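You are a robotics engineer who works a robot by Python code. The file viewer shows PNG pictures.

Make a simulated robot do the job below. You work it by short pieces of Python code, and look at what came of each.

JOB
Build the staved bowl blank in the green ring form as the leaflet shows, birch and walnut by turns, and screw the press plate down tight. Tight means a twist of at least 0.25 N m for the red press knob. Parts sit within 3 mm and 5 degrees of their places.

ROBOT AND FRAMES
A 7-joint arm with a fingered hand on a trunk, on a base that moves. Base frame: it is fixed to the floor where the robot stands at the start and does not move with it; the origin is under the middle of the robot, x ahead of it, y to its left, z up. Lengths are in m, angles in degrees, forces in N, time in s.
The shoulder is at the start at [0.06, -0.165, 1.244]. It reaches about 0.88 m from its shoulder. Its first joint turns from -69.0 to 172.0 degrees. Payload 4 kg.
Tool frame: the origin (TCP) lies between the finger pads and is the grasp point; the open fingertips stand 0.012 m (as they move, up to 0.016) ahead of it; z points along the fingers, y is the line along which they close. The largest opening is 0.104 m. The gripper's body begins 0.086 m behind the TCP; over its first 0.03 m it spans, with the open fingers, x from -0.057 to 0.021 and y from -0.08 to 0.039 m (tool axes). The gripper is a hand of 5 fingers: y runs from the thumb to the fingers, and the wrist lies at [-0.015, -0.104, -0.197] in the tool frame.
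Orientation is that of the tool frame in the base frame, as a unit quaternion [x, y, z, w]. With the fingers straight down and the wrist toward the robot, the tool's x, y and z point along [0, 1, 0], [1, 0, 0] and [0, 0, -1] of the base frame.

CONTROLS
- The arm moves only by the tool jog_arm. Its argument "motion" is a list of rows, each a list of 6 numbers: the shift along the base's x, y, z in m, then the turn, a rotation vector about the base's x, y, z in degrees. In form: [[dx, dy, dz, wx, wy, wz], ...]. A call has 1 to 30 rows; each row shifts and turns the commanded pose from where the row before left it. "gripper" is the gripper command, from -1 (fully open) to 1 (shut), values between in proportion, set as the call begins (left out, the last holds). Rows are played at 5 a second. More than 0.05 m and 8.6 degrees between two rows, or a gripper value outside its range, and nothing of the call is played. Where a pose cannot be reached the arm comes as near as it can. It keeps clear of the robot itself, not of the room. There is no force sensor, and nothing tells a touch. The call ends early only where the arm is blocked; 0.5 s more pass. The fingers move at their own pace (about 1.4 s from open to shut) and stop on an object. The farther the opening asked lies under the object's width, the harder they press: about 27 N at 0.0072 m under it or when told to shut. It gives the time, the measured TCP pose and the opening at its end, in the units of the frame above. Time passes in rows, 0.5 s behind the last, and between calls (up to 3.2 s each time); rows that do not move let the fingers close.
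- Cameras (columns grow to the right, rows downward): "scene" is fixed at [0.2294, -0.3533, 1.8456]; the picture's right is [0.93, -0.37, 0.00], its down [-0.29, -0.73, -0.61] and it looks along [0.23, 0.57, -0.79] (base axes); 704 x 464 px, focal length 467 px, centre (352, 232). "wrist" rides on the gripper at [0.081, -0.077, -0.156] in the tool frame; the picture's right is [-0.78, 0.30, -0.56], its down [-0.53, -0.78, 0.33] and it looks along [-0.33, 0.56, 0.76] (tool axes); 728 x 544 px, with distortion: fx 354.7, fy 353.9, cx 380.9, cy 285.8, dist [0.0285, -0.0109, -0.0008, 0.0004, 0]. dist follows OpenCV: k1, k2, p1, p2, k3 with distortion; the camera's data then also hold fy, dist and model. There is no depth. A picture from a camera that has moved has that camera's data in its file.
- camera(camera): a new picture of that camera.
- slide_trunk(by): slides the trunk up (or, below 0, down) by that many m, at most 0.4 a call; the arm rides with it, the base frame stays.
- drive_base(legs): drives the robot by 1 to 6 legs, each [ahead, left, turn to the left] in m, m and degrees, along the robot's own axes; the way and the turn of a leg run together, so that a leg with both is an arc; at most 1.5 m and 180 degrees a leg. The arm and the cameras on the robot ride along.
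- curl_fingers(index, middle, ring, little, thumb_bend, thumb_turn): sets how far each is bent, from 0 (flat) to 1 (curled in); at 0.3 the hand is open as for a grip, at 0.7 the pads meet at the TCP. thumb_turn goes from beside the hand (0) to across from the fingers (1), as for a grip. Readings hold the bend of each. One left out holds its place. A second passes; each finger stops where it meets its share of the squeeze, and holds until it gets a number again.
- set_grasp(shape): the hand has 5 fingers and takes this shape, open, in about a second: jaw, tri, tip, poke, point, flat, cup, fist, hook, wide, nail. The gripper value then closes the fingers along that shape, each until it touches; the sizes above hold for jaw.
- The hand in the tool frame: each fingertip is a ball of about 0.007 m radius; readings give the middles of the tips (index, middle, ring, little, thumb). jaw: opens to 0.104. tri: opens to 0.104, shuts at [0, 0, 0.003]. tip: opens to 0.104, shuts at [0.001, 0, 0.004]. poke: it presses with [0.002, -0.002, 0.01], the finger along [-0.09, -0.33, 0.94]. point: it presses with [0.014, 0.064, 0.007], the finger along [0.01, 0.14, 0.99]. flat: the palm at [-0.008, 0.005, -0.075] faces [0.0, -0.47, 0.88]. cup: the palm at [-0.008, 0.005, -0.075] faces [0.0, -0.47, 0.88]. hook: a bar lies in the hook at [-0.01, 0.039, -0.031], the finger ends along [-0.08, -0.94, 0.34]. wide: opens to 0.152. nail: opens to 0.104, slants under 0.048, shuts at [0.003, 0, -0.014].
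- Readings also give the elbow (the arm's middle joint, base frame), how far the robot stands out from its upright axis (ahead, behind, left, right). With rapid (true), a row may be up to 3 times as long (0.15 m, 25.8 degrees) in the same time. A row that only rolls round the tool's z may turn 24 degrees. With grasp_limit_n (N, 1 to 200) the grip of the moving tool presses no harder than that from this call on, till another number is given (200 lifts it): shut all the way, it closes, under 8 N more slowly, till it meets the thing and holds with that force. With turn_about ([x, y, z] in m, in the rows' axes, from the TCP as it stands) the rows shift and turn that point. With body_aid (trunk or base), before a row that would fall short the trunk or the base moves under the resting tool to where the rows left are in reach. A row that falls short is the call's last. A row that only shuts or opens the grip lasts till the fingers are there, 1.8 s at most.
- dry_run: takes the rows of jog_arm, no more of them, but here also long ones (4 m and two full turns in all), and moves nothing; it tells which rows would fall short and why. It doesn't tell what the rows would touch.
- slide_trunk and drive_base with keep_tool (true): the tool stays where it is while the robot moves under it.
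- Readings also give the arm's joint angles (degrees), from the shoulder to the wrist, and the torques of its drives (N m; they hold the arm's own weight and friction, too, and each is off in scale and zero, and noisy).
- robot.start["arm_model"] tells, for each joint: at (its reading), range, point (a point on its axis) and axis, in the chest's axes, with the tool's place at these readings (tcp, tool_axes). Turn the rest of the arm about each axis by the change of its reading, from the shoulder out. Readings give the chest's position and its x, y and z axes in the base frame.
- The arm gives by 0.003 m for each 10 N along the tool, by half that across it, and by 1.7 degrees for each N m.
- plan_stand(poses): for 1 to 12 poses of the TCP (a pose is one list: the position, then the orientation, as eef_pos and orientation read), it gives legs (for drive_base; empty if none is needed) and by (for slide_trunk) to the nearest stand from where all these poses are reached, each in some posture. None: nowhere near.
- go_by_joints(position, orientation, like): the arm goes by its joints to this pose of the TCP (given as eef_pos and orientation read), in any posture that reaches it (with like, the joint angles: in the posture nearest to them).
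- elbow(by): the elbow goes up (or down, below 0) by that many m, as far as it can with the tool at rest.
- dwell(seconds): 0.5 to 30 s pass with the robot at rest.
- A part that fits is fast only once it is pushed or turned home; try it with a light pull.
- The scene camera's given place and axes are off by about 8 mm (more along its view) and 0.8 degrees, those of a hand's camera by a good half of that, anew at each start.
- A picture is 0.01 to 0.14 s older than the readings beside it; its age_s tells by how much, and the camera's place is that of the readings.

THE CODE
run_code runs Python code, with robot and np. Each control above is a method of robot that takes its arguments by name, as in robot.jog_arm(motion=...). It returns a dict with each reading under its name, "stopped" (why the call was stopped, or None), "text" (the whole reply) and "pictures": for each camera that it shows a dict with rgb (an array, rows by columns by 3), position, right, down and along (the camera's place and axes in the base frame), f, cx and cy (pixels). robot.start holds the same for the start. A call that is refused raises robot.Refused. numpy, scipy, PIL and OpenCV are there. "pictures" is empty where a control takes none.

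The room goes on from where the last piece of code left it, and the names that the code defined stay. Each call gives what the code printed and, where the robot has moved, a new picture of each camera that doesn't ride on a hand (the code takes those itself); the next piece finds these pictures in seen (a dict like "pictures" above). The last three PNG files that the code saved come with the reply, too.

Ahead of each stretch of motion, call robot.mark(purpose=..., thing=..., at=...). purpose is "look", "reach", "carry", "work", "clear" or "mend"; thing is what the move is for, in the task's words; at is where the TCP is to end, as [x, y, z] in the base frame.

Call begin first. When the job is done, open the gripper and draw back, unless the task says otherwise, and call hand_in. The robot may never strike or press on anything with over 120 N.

Request:
begin()

```text
The code runs in /workdir/runs/start0.
t: 0.0
eef_pos: [0.4499, -0.2117, 1.116]
orientation: [0.707, 0.707, 0.001, -0.001]
gripper_width: 0.1037
shape: jaw
bend: [0.3, 0.3, 0.3, 0.3, 0.3, 0.97]
fingertips: [[0.0061, 0.0581, 0.0027], [-0.011, 0.0591, 0.0038], [-0.0283, 0.0589, 0.0007], [-0.0433, 0.0577, -0.0186], [0.0007, -0.059, 0.0013]]
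joint angles: [87.8, 73.9, -72.1, 133.7, -111.5, 82.9, -120.5]
joint torques: [10.22, -0.54, 6.88, -0.77, -0.71, -0.24, -0.05]
elbow: [0.1738, -0.4879, 1.2443]
trunk travel left (down, up): [-0.739, 0.171]
robot x, y, heading: [0.0008, -0.0, 0.0]
stands out: [0.525, 0.24, 0.24, 0.56]
chest position: [0.0018, -0.0034, 1.2441]
chest axes: [[1.0, 0.0, -0.0017], [0.0, 1.0, 0.0033], [0.0017, -0.0033, 1.0]]
at 0 s; pictures: scene
```

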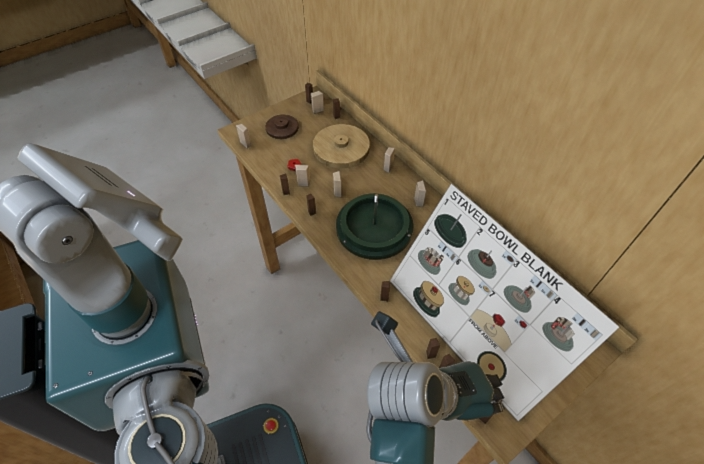

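```python
from PIL import Image
import json
print({k:(v if k!='pictures' else None) for k,v in robot.start.items()})
r=robot.camera(camera='scene'); p=r['pictures']['scene']
print({k:v for k,v in p.items() if k!='rgb'})
S0=p
im=Image.fromarray(p['rgb'])
im.crop((380,170,640,430)).resize((1300,1300),Image.LANCZOS).save('leaf.png')
im.crop((210,60,450,310)).resize((1200,1250),Image.LANCZOS).save('parts.png')
r=robot.camera(camera='wrist'); w=r['pictures']['wrist']
print({k:v for k,v in w.items() if k!='rgb'})
W0=w
Image.fromarray(w['rgb']).resize((1456,1088),Image.LANCZOS).save('w.png')
```

```text
{'stopped': None, 'text': 't: 0.0\neef_pos: [0.4499, -0.2117, 1.116]\norientation: [0.707, 0.707, 0.001, -0.001]\ngripper_width: 0.1037\nshape: jaw\nbend: [0.3, 0.3, 0.3, 0.3, 0.3, 0.97]\nfingertips: [[0.0061, 0.0581, 0.0027], [-0.011, 0.0591, 0.0038], [-0.0283, 0.0589, 0.0007], [-0.0433, 0.0577, -0.0186], [0.0007, -0.059, 0.0013]]\njoint angles: [87.8, 73.9, -72.1, 133.7, -111.5, 82.9, -120.5]\njoint torques: [10.22, -0.54, 6.88, -0.77, -0.71, -0.24, -0.05]\nelbow: [0.1738, -0.4879, 1.2443]\ntrunk travel left (down, up): [-0.739, 0.171]\nrobot x, y, heading: [0.0008, -0.0, 0.0]\nstands out: [0.525, 0.24, 0.24, 0.56]\nchest position: [0.0018, -0.0034, 1.2441]\nchest axes: [[1.0, 0.0, -0.0017], [0.0, 1.0, 0.0033], [0.0017, -0.0033, 1.0]]', 't': 0.0, 'eef_pos': [0.4499, -0.2117, 1.116], 'orientation': [0.707, 0.707, 0.001, -0.001], 'gripper_width': 0.1037, 'shape': 'jaw', 'bend': [0.3, 0.3, 0.3, 0.3, 0.3, 0.97], 'fingertips': [[0.0061, 0.0581, 0.0027], [-0.011, 0.0591, 0.0038], [-0.0283, 0.0589, 0.0007], [-0.0433, 0.0577, -0.0186], [0.0007, -0.059, 0.0013]], 'joint angles': [87.8, 73.9, -72.1, 133.7, -111.5, 82.9, -120.5], 'joint torques': [10.22, -0.54, 6.88, -0.77, -0.71, -0.24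, -0.05], 'elbow': [0.1738, -0.4879, 1.2443], 'trunk travel left (down, up)': [-0.739, 0.171], 'robot x, y, heading': [0.0008, -0.0, 0.0], 'stands out': [0.525, 0.24, 0.24, 0.56], 'chest position': [0.0018, -0.0034, 1.2441], 'chest axes': [[1.0, 0.0, -0.0017], [0.0, 1.0, 0.0033], [0.0017, -0.0033, 1.0]], 'pictures': None, 'arm_model': {'at': [87.77, 73.93, -72.15, 133.75, -111.51, 82.87, -120.54], 'range': [[-66.0, 170.0], [-23.0, 147.0], [-147.0, 147.0], [2.0, 144.0], [-164.0, 164.0], [-115.0, 115.0], [-172.0, 172.0]], 'point': [[0.0579, -0.091, 0.0003], [0.0579, -0.161, 0.0005], [0.0861, -0.259, -0.0002], [0.1705, -0.4824, 0.0035], [0.2361, -0.405, 0.0278], [0.34, -0.2189, 0.0715], [0.3732, -0.2191, 0.0277]], 'axis': [[0.0, -1.0, 0.0033], [-0.0372, -0.0033, -0.9993], [0.2767, -0.9609, -0.0072], [-0.259, -0.0818, 0.9624], [0.4772, 0.8555, 0.2011], [-0.6863, 0.5057, -0.5227], [0.6039, -0.0043, -0.7971]], 'slides': [False, False, False, False, False, False, False], 'tcp': [0.4449, -0.2049, -0.1255], 'tool_axes': [[0.0004, 1.0, -0.0051], [1.0, -0.0004, 0.0026], [0.0026, -0.0051, -1.0]]}}
{'position': array([ 0.2294, -0.3533,  1.8456]), 'right': array([ 0.929, -0.37 ,  0.   ]), 'down': array([-0.2924, -0.7342, -0.6128]), 'along': array([ 0.2267,  0.5693, -0.7902]), 'f': 466.6, 'cx': 352.0, 'cy': 232.0, 'age_s': 0.027}
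{'position': array([ 0.3716, -0.1311,  1.2721]), 'right': array([ 0.2946, -0.7776,  0.5554]), 'down': array([-0.7783, -0.5325, -0.3327]), 'along': array([ 0.5545, -0.3343, -0.7621]), 'f': 354.7, 'cx': 380.9, 'cy': 285.8, 'fy': 353.9, 'dist': array([ 0.0285, -0.0109, -0.0008,  0.0004,  0.    ]), 'model': 'radial', 'age_s': 0.036}
at 0 s; pictures: leaf.png, parts.png, w.png
```

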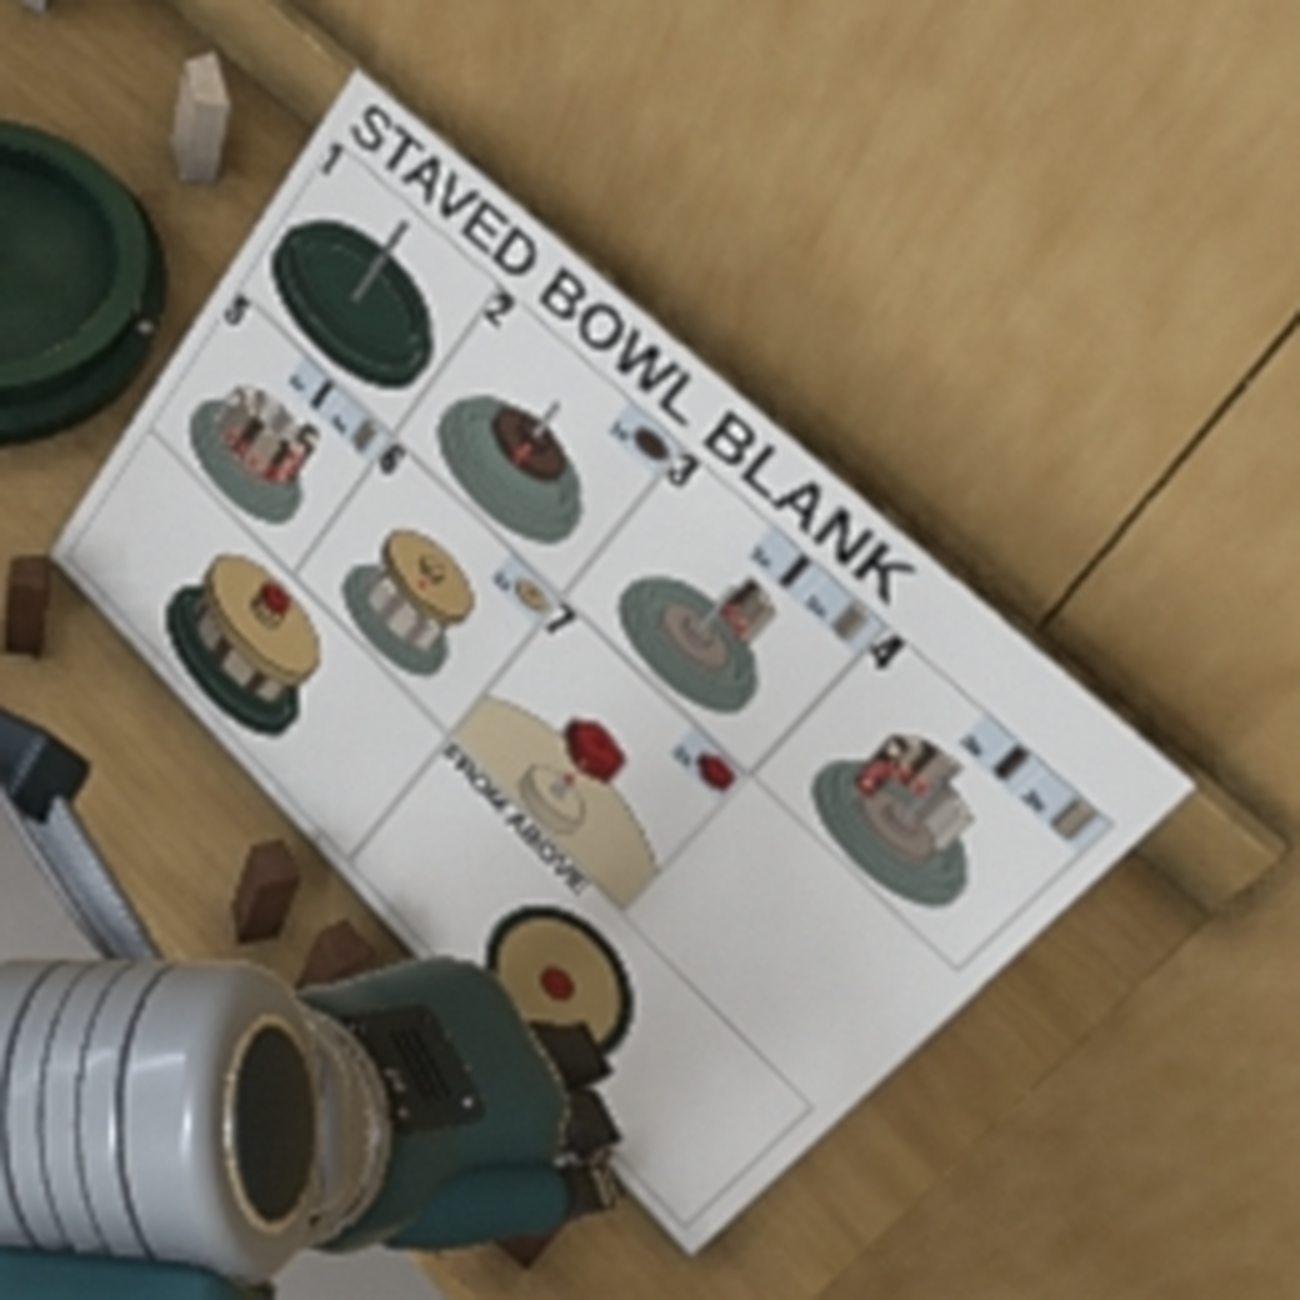

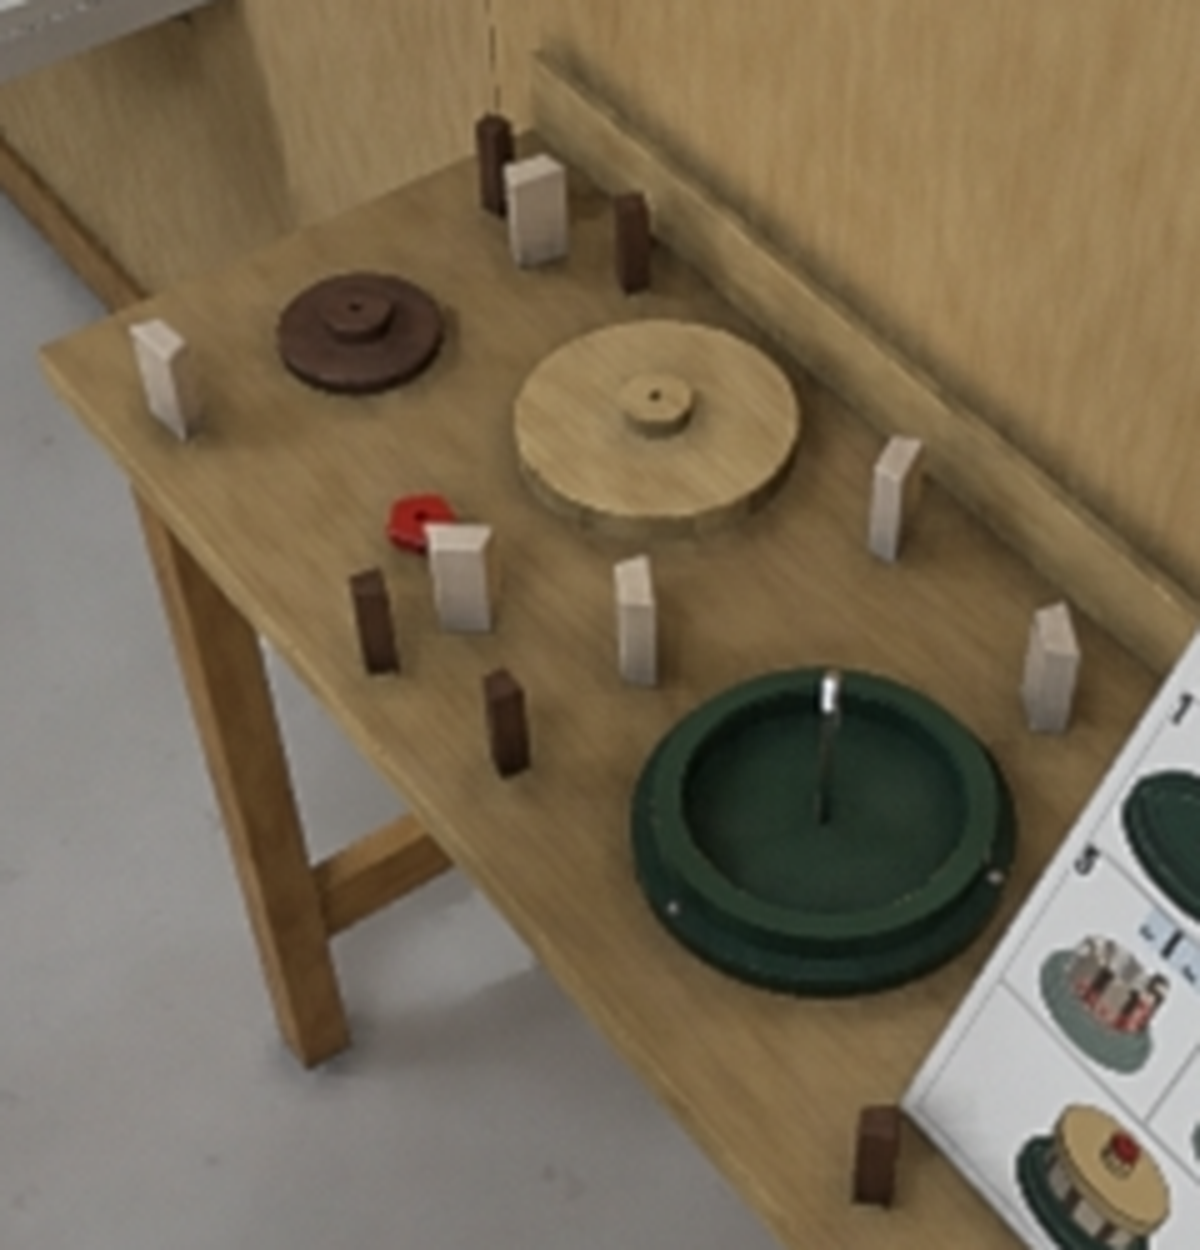

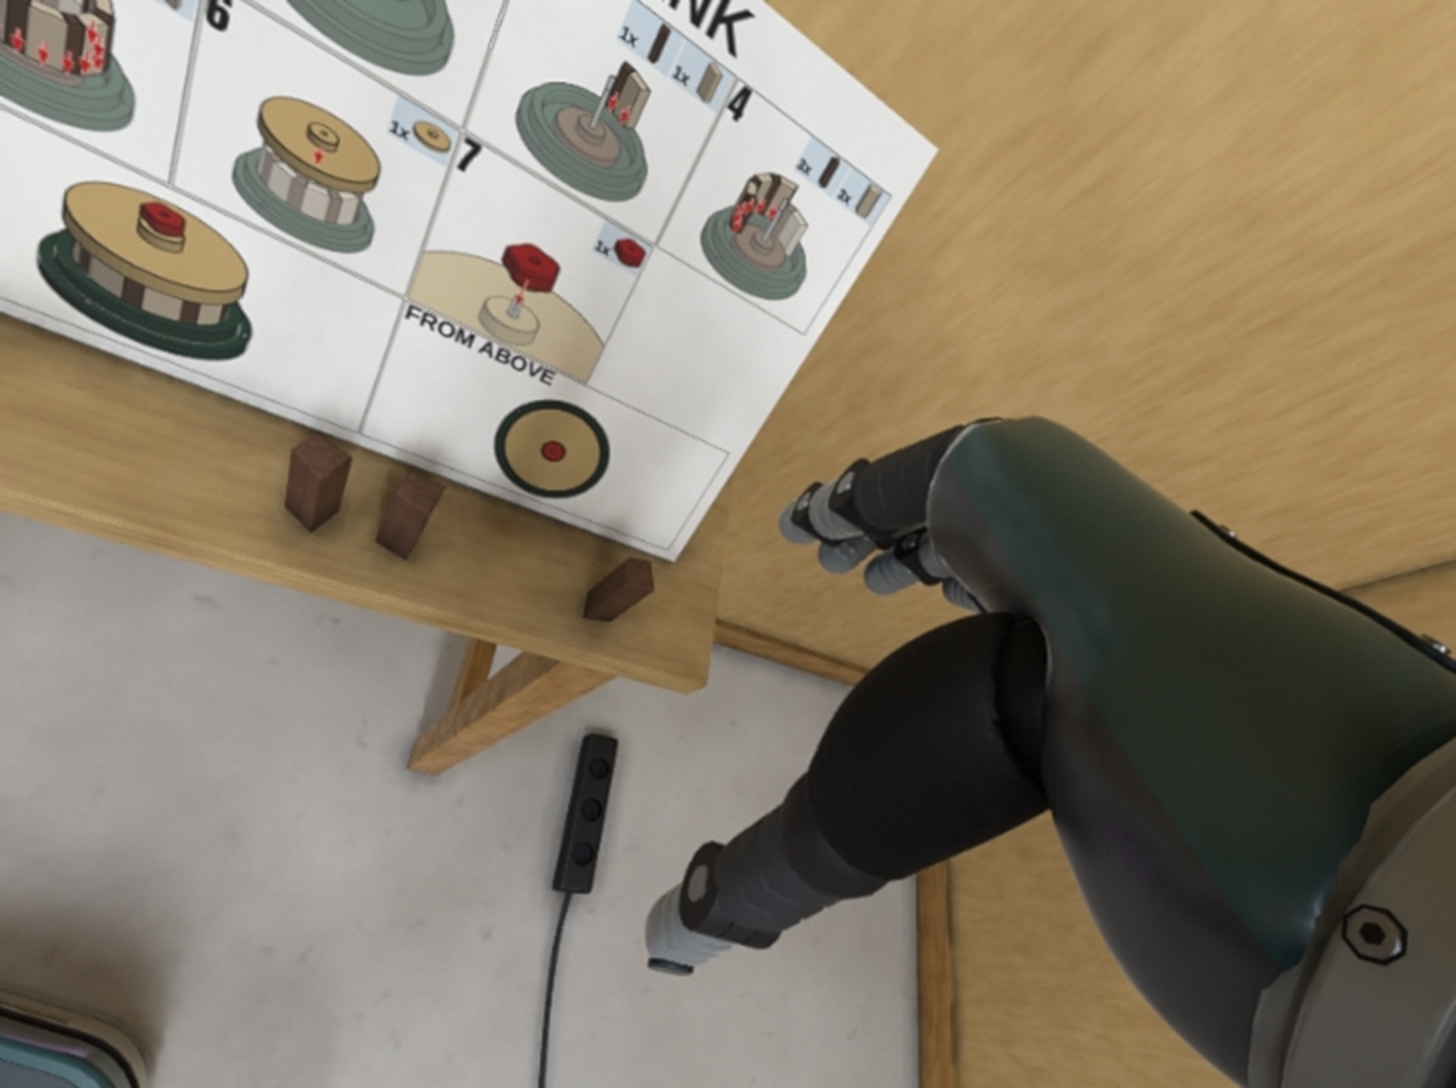

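```python
import cv2
from scipy.spatial.transform import Rotation as Rot
def ray(p,u,v):
    if 'dist' in p and p['dist'] is not None:
        K=np.array([[p['f'],0,p['cx']],[0,p.get('fy',p['f']),p['cy']],[0,0,1.]])
        x,y=cv2.undistortPoints(np.array([[[u,v]]],float),K,np.array(p['dist'],float))[0,0]
    else:
        x=(u-p['cx'])/p['f']; y=(v-p['cy'])/p['f']
    d=x*np.array(p['right'])+y*np.array(p['down'])+np.array(p['along'])
    return np.array(p['position']),d/np.linalg.norm(d)
def onz(p,u,v,z):
    o,d=ray(p,u,v); return o+d*(z-o[2])/d[2]
def proj(p,X):
    X=np.atleast_2d(np.array(X,float))-np.array(p['position'])
    c=np.stack([X@np.array(p['right']),X@np.array(p['down']),X@np.array(p['along'])],1)
    x=c[:,0]/c[:,2]; y=c[:,1]/c[:,2]
    if 'dist' in p and p['dist'] is not None:
        k1,k2,p1,p2,k3=p['dist']; r2=x*x+y*y; f=1+k1*r2+k2*r2*r2+k3*r2**3
        x,y=x*f+2*p1*x*y+p2*(r2+2*x*x), y*f+p1*(r2+2*y*y)+2*p2*x*y
    return np.stack([p['cx']+p['f']*x,p['cy']+p.get('fy',p['f'])*y],1)
def tri(obs):
    A=np.zeros((3,3));b=np.zeros(3)
    rs=[ray(*o) for o in obs]
    for o,d in rs:
        M=np.eye(3)-np.outer(d,d);A+=M;b+=M@o
    X=np.linalg.solve(A,b)
    return X,[float(np.linalg.norm(np.cross(X-o,d))) for o,d in rs]
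def crop(p,box,s,name):
    im=Image.fromarray(p['rgb']).crop(box); im=im.resize((int(im.width*s),int(im.height*s)),Image.BICUBIC); im.save(name); return im
src=np.float32([[451.5,183.5],[619,327],[518.5,421],[390,280]])
dst=np.float32([[0,0],[1500,0],[1500,1100],[0,1100]])
H=cv2.getPerspectiveTransform(src,dst)
Image.fromarray(cv2.warpPerspective(S0['rgb'],H,(1500,1100),flags=cv2.INTER_CUBIC)).save('leaf.png')
crop(W0,(240,0,470,170),6,'w1.png')
crop(W0,(0,0,240,200),6,'w2.png')
print(tri([(S0,619,327),(W0,469,75)]),tri([(S0,518.5,421),(W0,338,281)]))
print(tri([(S0,430.5,358),(W0,156,266)]))
```

```text
(array([ 0.77622503, -0.19922884,  1.11884498]), [0.012064611808168983, 0.012064611808168984]) (array([ 0.61757033, -0.23151072,  0.90568203]), [0.01006432134494065, 0.010064321344940496])
(array([ 0.49608688, -0.07624988,  0.9723136 ]), [0.011304212024884009, 0.0113042120248839])
at 0 s; pictures: leaf.png, w1.png, w2.png
```

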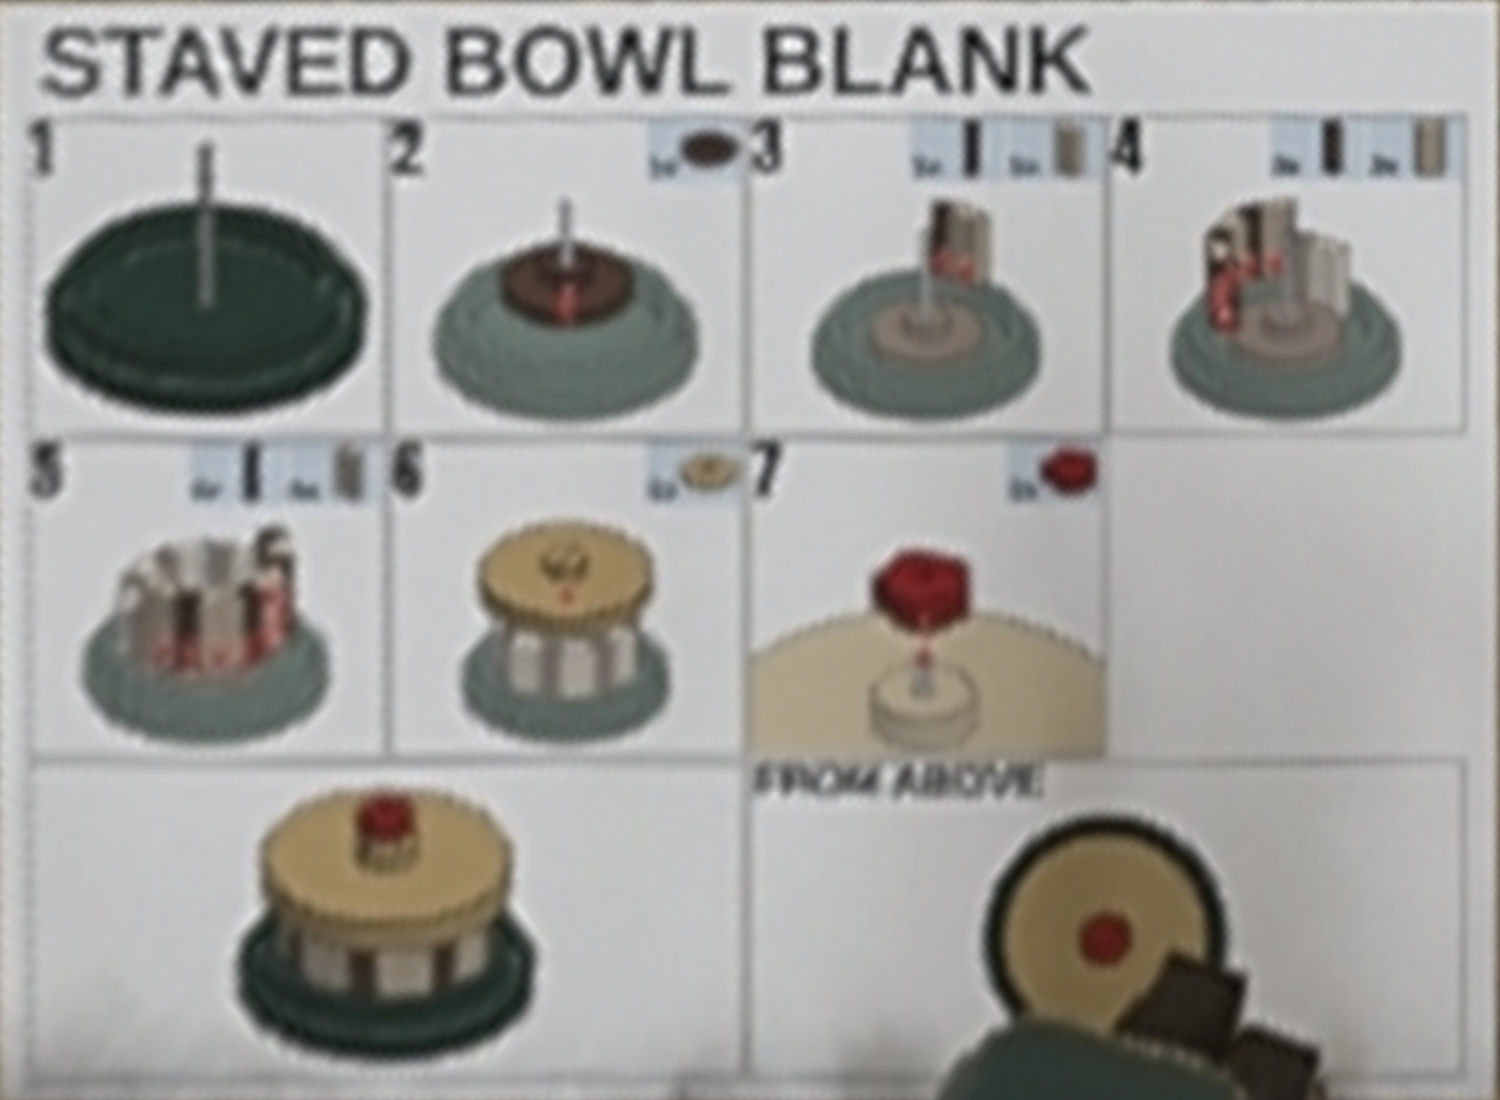

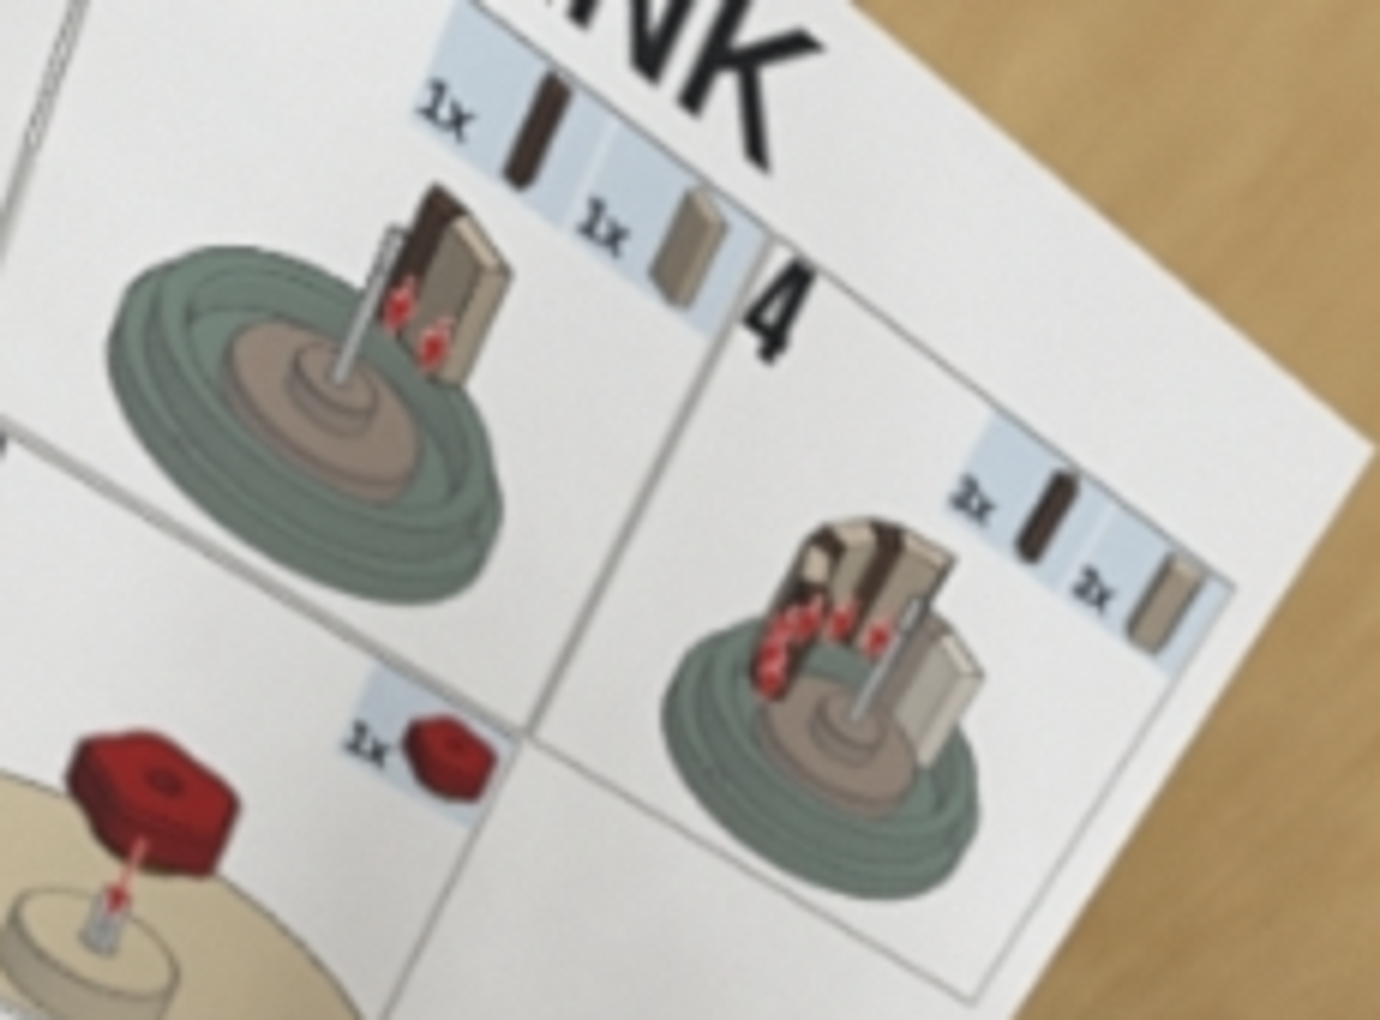

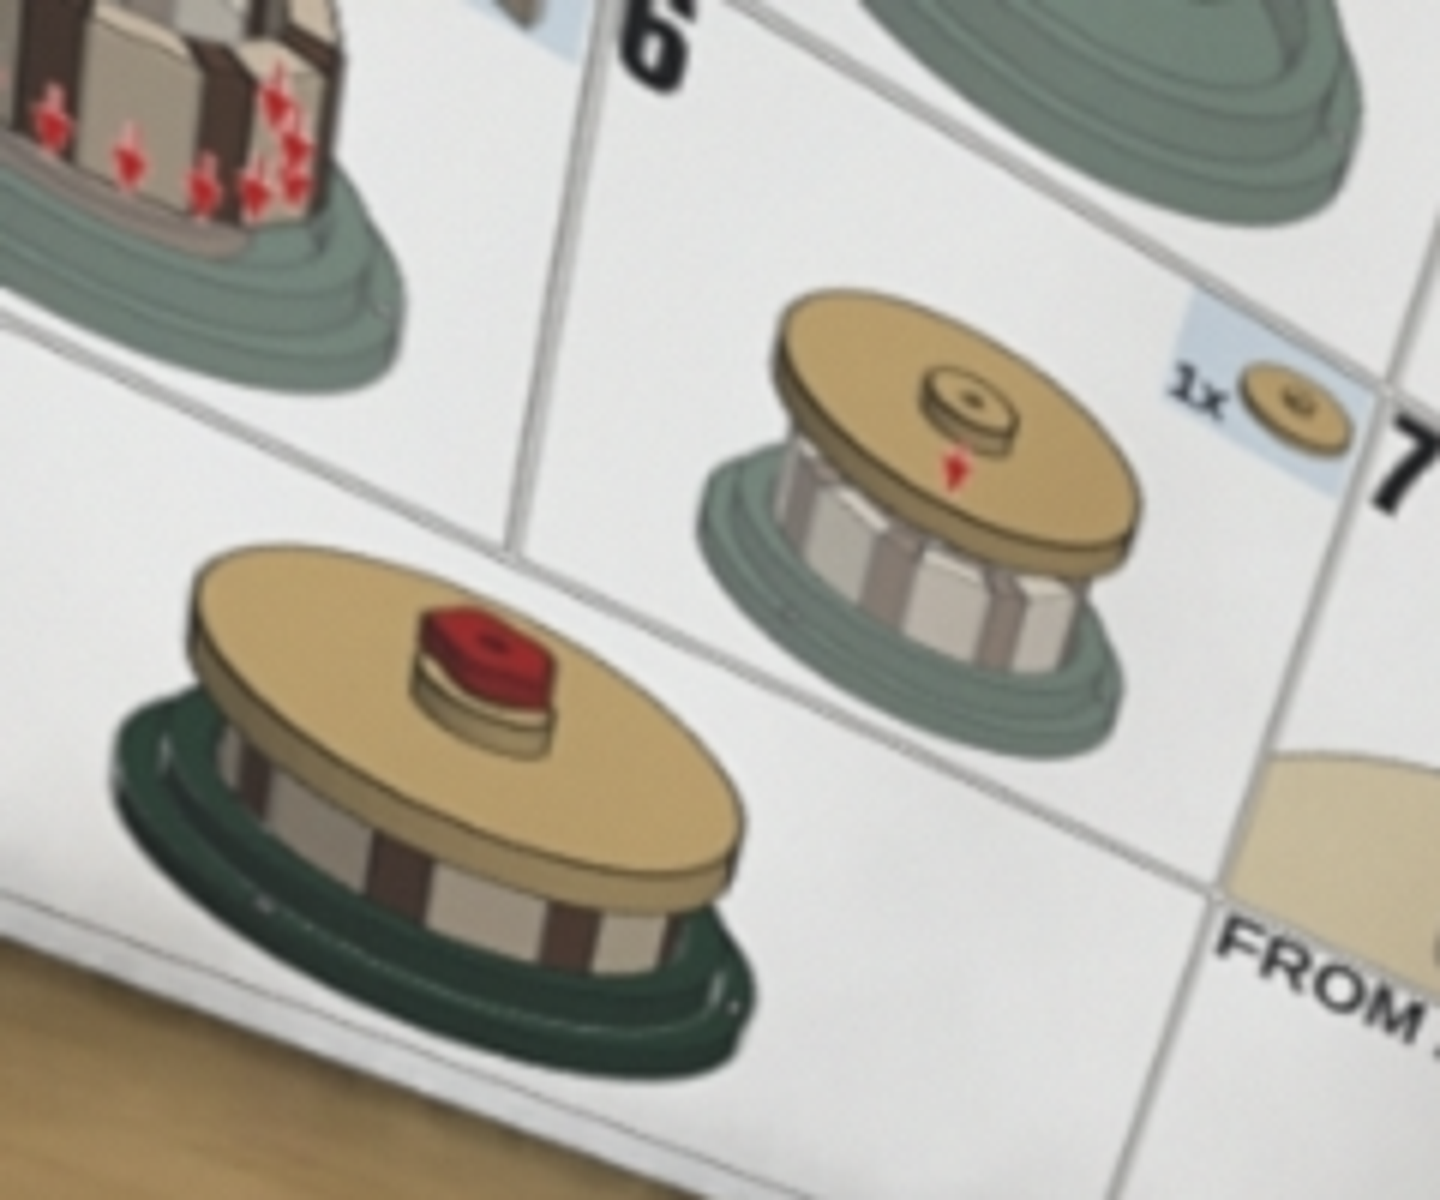

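```python
from PIL import ImageDraw
def gcrop(p,box,s,name=None,step=10,pts=None,lines=None,gamma=1.0):
    a=p['rgb']
    if gamma!=1.0: a=(255*(a/255.)**gamma).astype(np.uint8)
    x0,y0,x1,y1=box
    M=np.array([[s,0,-x0*s],[0,s,-y0*s]],float)
    b=cv2.warpAffine(a,M,(int((x1-x0)*s),int((y1-y0)*s)),flags=cv2.INTER_CUBIC)
    im=Image.fromarray(b); d=ImageDraw.Draw(im)
    if step:
        for x in range(int(np.ceil(x0/step))*step,int(x1),step):
            d.line([((x-x0)*s,0),((x-x0)*s,8)],fill=(255,255,0)); d.text(((x-x0)*s+2,8),str(x),fill=(255,255,0))
            for y in range(int(np.ceil(y0/step))*step,int(y1),step):
                X,Y=(x-x0)*s,(y-y0)*s; d.ellipse([X-1,Y-1,X+1,Y+1],fill=(0,255,255))
        for y in range(int(np.ceil(y0/step))*step,int(y1),step):
            d.line([(0,(y-y0)*s),(8,(y-y0)*s)],fill=(255,255,0)); d.text((10,(y-y0)*s-5),str(y),fill=(255,255,0))
    if pts is not None:
        for q in pts:
            X,Y=(q[0]-x0)*s,(q[1]-y0)*s; d.ellipse([X-3,Y-3,X+3,Y+3],outline=(255,0,255))
    if lines is not None:
        for L in lines:
            col=(255,0,255)
            if isinstance(L,tuple): L,col=L
            d.line([((q[0]-x0)*s,(q[1]-y0)*s) for q in L],fill=col)
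    if name: im.save(name)
    return im
gcrop(S0,(370,260,530,464),6,'a.png')
gcrop(W0,(120,190,380,400),5,'b.png')
gcrop(S0,(0,0,704,464),2,'c.png',step=50)
```

```text
at 0 s; pictures: a.png, b.png, c.png
```

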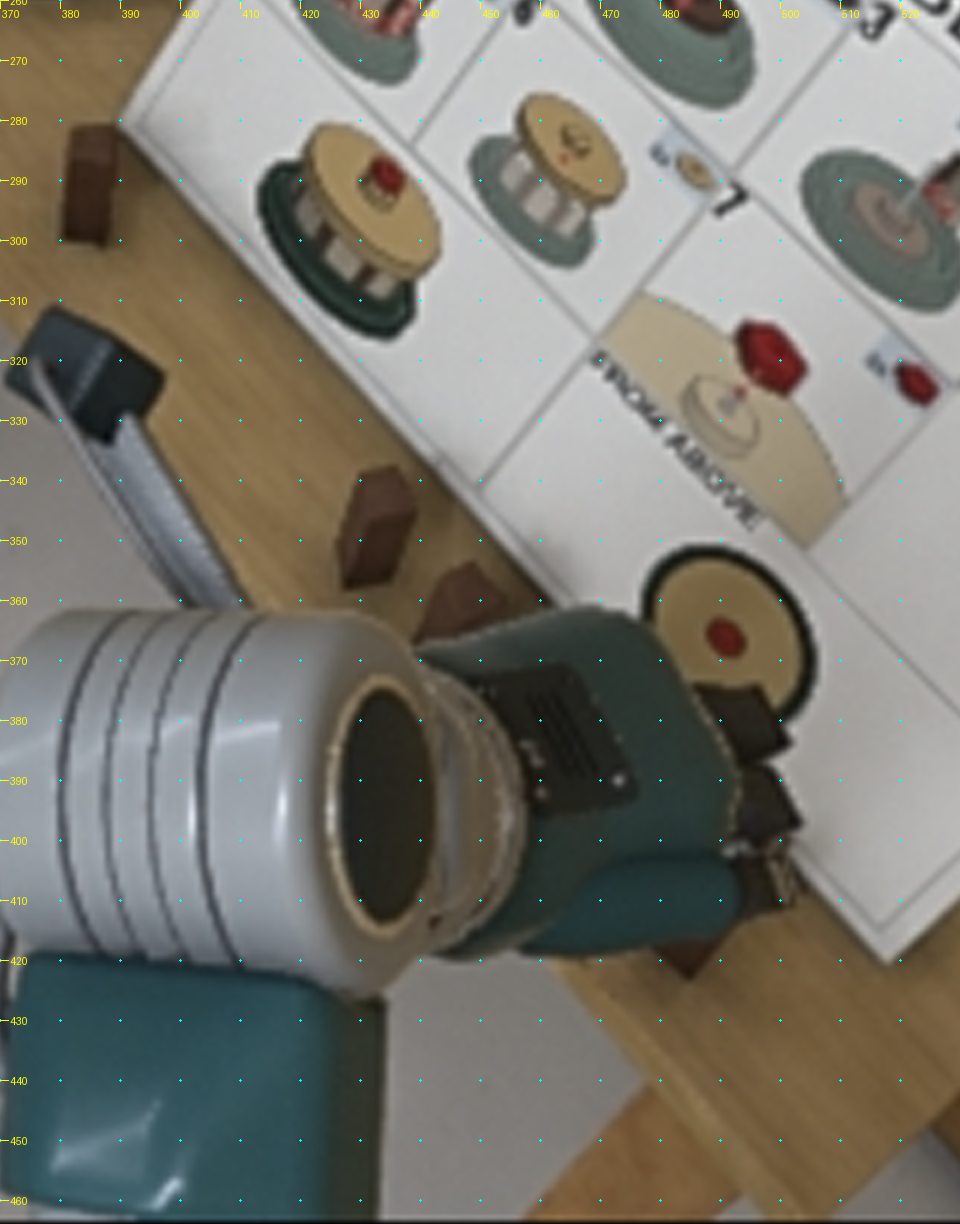

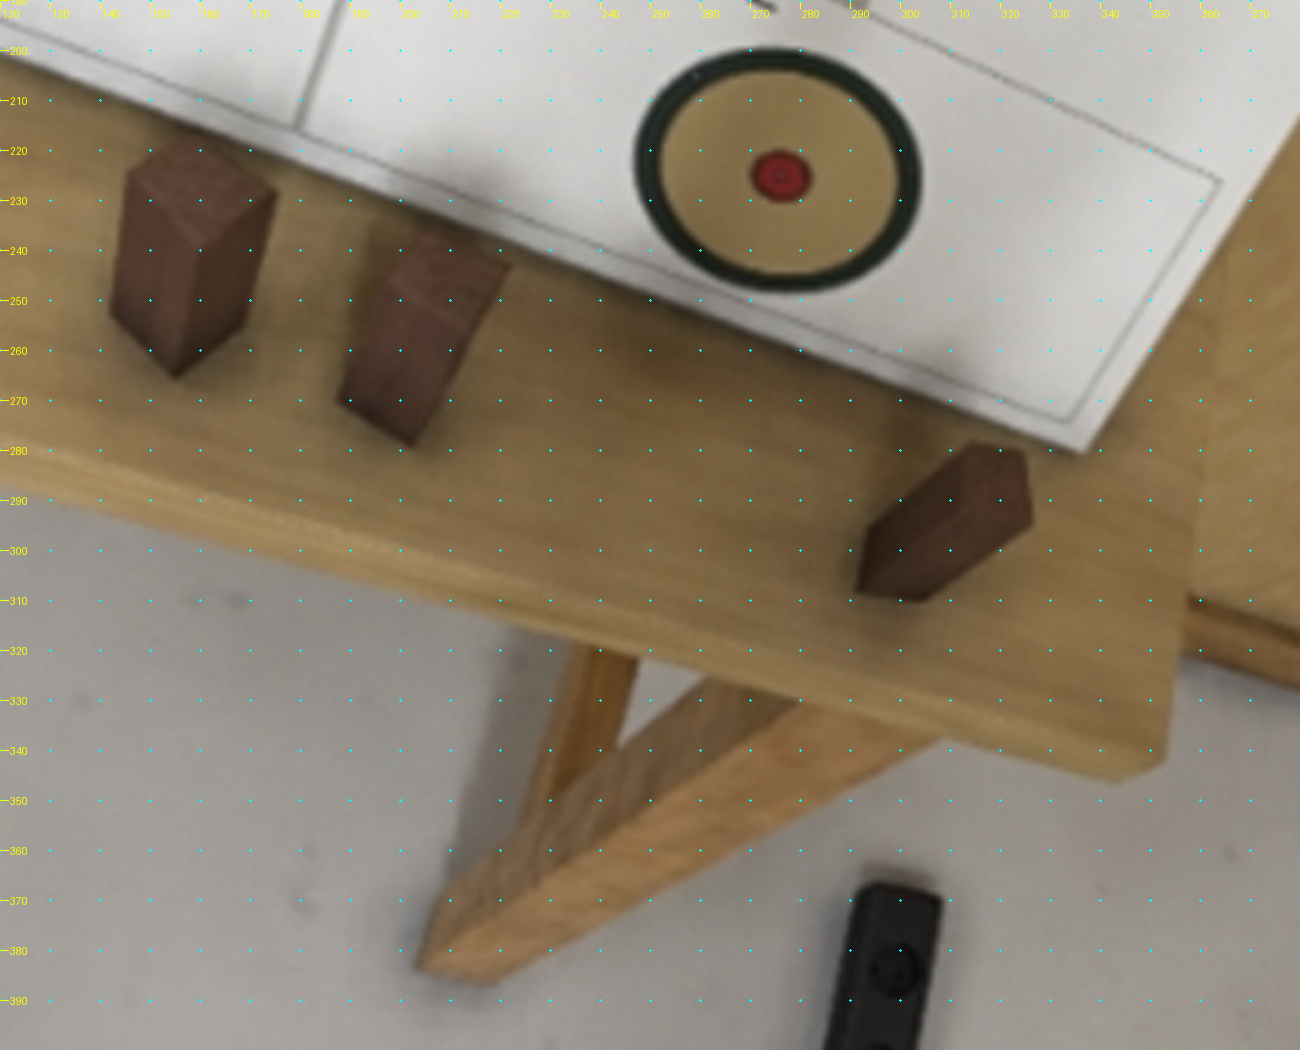

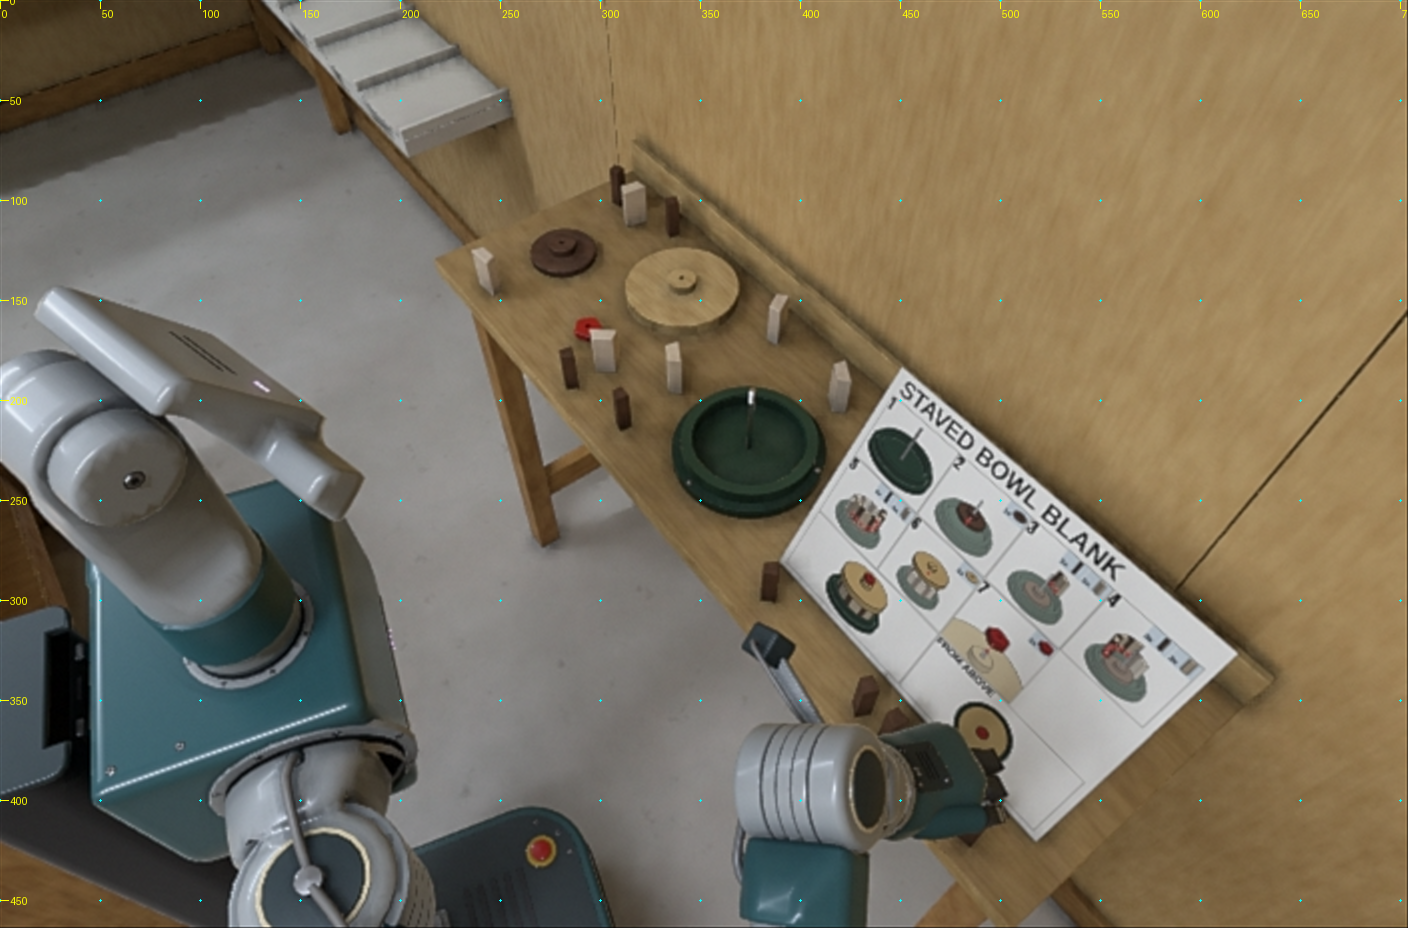

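```python
print('leg foot S',onz(S0,271,273,0),onz(S0,280,269,0), 'leg foot W',onz(W0,203,384,0),onz(W0,219,386.5,0))
for z in (0.8,0.85,0.9):
    print(z,'S corner',onz(S0,218,130,z).round(3),onz(S0,463,420,z).round(3),'W edge',onz(W0,352.5,342,z).round(3),onz(W0,120,277,z).round(3),'leaf',onz(S0,518,420.5,z).round(3),onz(W0,337,280.3,z).round(3))
for s,w_ in [((518,420.5),(337,280.3)),((491,366.3),(276.2,225)),((450,342),(179.5,216)),((619,327),(469,75)),((427,358),(155,265.7))]:
    print(tri([(S0,*s),(W0,*w_)]))
z=0.87
for n,uv in dict(form=(374.5,224),disk=(282,129),plate=(341,150),knob=(294,166),w1=(309,101),b1=(318,111),w2=(336,116),b2=(244,145),w3=(286,193),b3=(303,184),w4=(312,213),b4=(338,195),b5=(387,170),b6=(419,204),w5=(384,298),w6=(431,355),leafBL=(390,280),back=(316,86),backR=(620,353)).items():
    print(n,onz(S0,*uv,z).round(3))
```

```text
leg foot S [0.31628712 0.89091713 0.        ] [3.61773885e-01 8.96855422e-01 2.22044605e-16] leg foot W [ 0.58896241 -0.23668956  0.        ] [ 0.60191605 -0.28288199  0.        ]
0.8 S corner [0.267 0.979 0.8  ] [ 0.562 -0.166  0.8  ] W edge [ 0.595 -0.327  0.8  ] [ 0.518 -0.032  0.8  ] leaf [ 0.672 -0.211  0.8  ] [ 0.675 -0.263  0.8  ]
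0.85 S corner [0.266 0.915 0.85 ] [ 0.546 -0.175  0.85 ] W edge [ 0.572 -0.306  0.85 ] [ 0.502 -0.042  0.85 ] leaf [ 0.651 -0.218  0.85 ] [ 0.643 -0.249  0.85 ]
0.9 S corner [0.264 0.851 0.9  ] [ 0.53  -0.184  0.9  ] W edge [ 0.548 -0.286  0.9  ] [ 0.487 -0.053  0.9  ] leaf [ 0.629 -0.225  0.9  ] [ 0.611 -0.235  0.9  ]
(array([ 0.6177647 , -0.23017878,  0.90500672]), [0.009803159504396402, 0.00980315950439643])
(array([ 0.61260463, -0.12954157,  0.93976299]), [0.011544282178363455, 0.011544282178363433])
(array([ 0.56724331, -0.05029324,  0.92585399]), [0.012524870377249286, 0.012524870377249319])
(array([ 0.77622503, -0.19922884,  1.11884498]), [0.012064611808168983, 0.012064611808168984])
(array([ 0.48561006, -0.07978244,  0.99323513]), [0.009011674957028124, 0.009011674957028242])
form [0.575 0.352 0.87 ]
disk [0.456 0.819 0.87 ]
plate [0.596 0.657 0.87 ]
knob [0.441 0.644 0.87 ]
w1 [0.582 0.924 0.87 ]
b1 [0.592 0.862 0.87 ]
w2 [0.639 0.816 0.87 ]
b2 [0.325 0.79  0.87 ]
w3 [0.387 0.548 0.87 ]
b3 [0.443 0.564 0.87 ]
w4 [0.432 0.451 0.87 ]
b4 [0.521 0.487 0.87 ]
b5 [0.691 0.526 0.87 ]
b6 [0.718 0.372 0.87 ]
w5 [0.506 0.136 0.87 ]
w6 [ 0.544 -0.032  0.87 ]
leafBL [0.541 0.177 0.87 ]
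back [0.631 0.996 0.87 ]
backR [ 0.933 -0.182  0.87 ]
at 0 s; pictures: none, as the robot has not moved
```

```python
from scipy.optimize import least_squares
AM=robot.start['arm_model']
Q0=np.array(AM['at']); PT=np.array(AM['point']); AX=np.array(AM['axis']); AX/=np.linalg.norm(AX,axis=1)[:,None]
RNG=np.array(AM['range']); TCP0=np.array(AM['tcp']); TA0=Rot.from_matrix(np.array(AM['tool_axes']).T).as_matrix()
def rod_(k,a):
    K=np.array([[0,-k[2],k[1]],[k[2],0,-k[0]],[-k[1],k[0],0]]); return np.eye(3)+np.sin(a)*K+(1-np.cos(a))*K@K
def fk(q,full=False):
    R=np.eye(3);t=np.zeros(3);P=[];A=[]
    for i in range(7):
        P.append(R@PT[i]+t);A.append(R@AX[i])
        Ri=rod_(AX[i],np.radians(q[i]-Q0[i])); t=t+R@(PT[i]-Ri@PT[i]); R=R@Ri
    if full: return R@TCP0+t,R@TA0,np.array(P),np.array(A)
    return R@TCP0+t,R@TA0
def Rz(a): return rod_(np.array([0,0,1.]),np.radians(a))
def Rx(a): return rod_(np.array([1.,0,0]),np.radians(a))
def Ry(a): return rod_(np.array([0,1.,0]),np.radians(a))
RD=np.array([[0,1,0],[1,0,0],[0,0,-1.]])
def Rdown(yaw): return Rz(yaw)@RD     # yaw = direction of tool y (thumb->fingers)
def ik(p,R,q,it=60,marg=4):
    q=np.array(q,float); mid=RNG.mean(1); half=(RNG[:,1]-RNG[:,0])/2
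    for k in range(it):
        x,Rr,P,A=fk(q,True)
        e=np.r_[p-x,0.3*Rot.from_matrix(R@Rr.T).as_rotvec()]
        J=np.vstack([np.cross(A,x-P).T,0.3*A.T])
        Jp=J.T@np.linalg.inv(J@J.T+1e-4*np.eye(6))
        u=(q-mid)/half
        g=-0.25*u**7*(k<it-8)
        dq=Jp@e+(np.eye(7)-Jp@J)@g
        dq*=min(1,0.3/np.abs(dq).max()) if np.abs(dq).max()>0 else 1
        q=np.clip(q+np.degrees(dq),RNG[:,0]+marg,RNG[:,1]-marg)
    x,Rr=fk(q)
    return q,np.linalg.norm(p-x)+0.3*np.linalg.norm(Rot.from_matrix(R@Rr.T).as_rotvec())
def yawrange(pc):
    q,e=ik(pc,Rdown(20),Q0,100)
    if e>2e-3: return None
    out=[]
    for sg in (-1,1):
        qq=q;last=20
        for a in range(20+sg*10,20+sg*260,sg*10):
            q2,e=ik(pc,Rdown(a),qq,25)
            if e>2e-3: break
            qq=q2;last=a
        out.append(last)
    return out
import time;t0=time.time()
for dz in (-0.30,-0.40,-0.46):
  for x in (0.40,0.48,0.56):
    print(dz,x,[(y,yawrange(np.array([x,y,dz]))) for y in (-0.55,-0.35,-0.2,-0.05,0.1,0.25)])
print(time.time()-t0)
```

```text
-0.3 0.4 [(-0.55, None), (-0.35, [-230, 90]), (-0.2, [0, 40]), (-0.05, [-230, 60]), (0.1, [-230, 80]), (0.25, [-10, 80])]
-0.3 0.48 [(-0.55, None), (-0.35, None), (-0.2, [-230, 30]), (-0.05, [-230, 50]), (0.1, [-230, 70]), (0.25, [-20, 70])]
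-0.3 0.56 [(-0.55, None), (-0.35, None), (-0.2, [-230, 30]), (-0.05, [-230, 40]), (0.1, [-100, 50]), (0.25, [-10, 60])]
-0.4 0.4 [(-0.55, None), (-0.35, [-10, 20]), (-0.2, [10, 40]), (-0.05, None), (0.1, [-230, 80]), (0.25, [-10, 80])]
-0.4 0.48 [(-0.55, None), (-0.35, None), (-0.2, [-230, 40]), (-0.05, [-230, 60]), (0.1, [-230, 70]), (0.25, [-10, 70])]
-0.4 0.56 [(-0.55, None), (-0.35, None), (-0.2, [-230, 30]), (-0.05, [-230, 50]), (0.1, [-90, 60]), (0.25, [-10, 60])]
-0.46 0.4 [(-0.55, None), (-0.35, [-10, 20]), (-0.2, [20, 50]), (-0.05, None), (0.1, None), (0.25, [-10, 80])]
-0.46 0.48 [(-0.55, None), (-0.35, [-230, 20]), (-0.2, [10, 40]), (-0.05, None), (0.1, [-120, 70]), (0.25, [-10, 70])]
-0.46 0.56 [(-0.55, None), (-0.35, None), (-0.2, [-180, 30]), (-0.05, [-140, 50]), (0.1, [-70, 50]), (0.25, [0, 50])]
7.1490466594696045
at 0 s; pictures: none, as the robot has not moved
```

```python
import pickle
PICS=[]; LAST={}
def keep(r):
    global LAST
    if 'eef_pos' in r: LAST=r
    if r.get('stopped'): print('STOPPED:',r['stopped'])
    return r
def pose(r=None):
    r=r or LAST
    return np.array(r['eef_pos'],float),Rot.from_quat(r['orientation']).as_matrix()
def snap(tag=''):
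    r=robot.camera(camera='wrist'); w=dict(r['pictures']['wrist'])
    rr=r if 'eef_pos' in r else LAST
    w['tp'],w['tR']=pose(rr); w['tag']=tag; w['rd']={k:v for k,v in rr.items() if k not in('pictures',)}
    PICS.append(w); print('pic',len(PICS)-1,tag,w['tp']); return w
LAST=robot.start
w=snap('start')
print(robot.camera(camera='wrist').keys())
robot.mark(purpose='reach',thing='walnut bottom disk',at=[0.456,0.80,0.92])
r=keep(robot.drive_base(legs=[[0.0,0.2,14]])); print(r['text'])
w=snap('leg1')
gcrop(w,(0,0,728,544),2,'a.png',step=0)
```

```text
pic 0 start [ 0.4499 -0.2117  1.116 ]
dict_keys(['stopped', 'text', 'taken', 'pictures'])
t: 2.1
eef_pos: [0.4627, 0.1018, 1.1167]
orientation: [0.615, 0.789, 0.0, -0.002]
gripper_width: 0.1037
shape: jaw
bend: [0.3, 0.3, 0.3, 0.3, 0.3, 0.97]
fingertips: [[0.0061, 0.0581, 0.0027], [-0.011, 0.0591, 0.0038], [-0.0283, 0.0589, 0.0007], [-0.0433, 0.0577, -0.0186], [0.0007, -0.059, 0.0013]]
joint angles: [87.8, 73.8, -72.1, 133.6, -111.4, 82.9, -120.6]
joint torques: [9.97, -0.26, 6.89, -0.67, -0.65, -0.3, -0.11]
elbow: [0.2626, -0.2329, 1.2462]
trunk travel left (down, up): [-0.739, 0.171]
robot x, y, heading: [-0.024, 0.1942, 14.3]
stands out: [0.525, 0.24, 0.24, 0.559]
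chest position: [-0.0222, 0.1942, 1.2441]
chest axes: [[0.9695, 0.2451, -0.0018], [-0.2451, 0.9695, 0.0027], [0.0024, -0.0022, 1.0]]
pic 1 leg1 [0.4627 0.1018 1.1167]
at 2 s; pictures: scene, a.png
```

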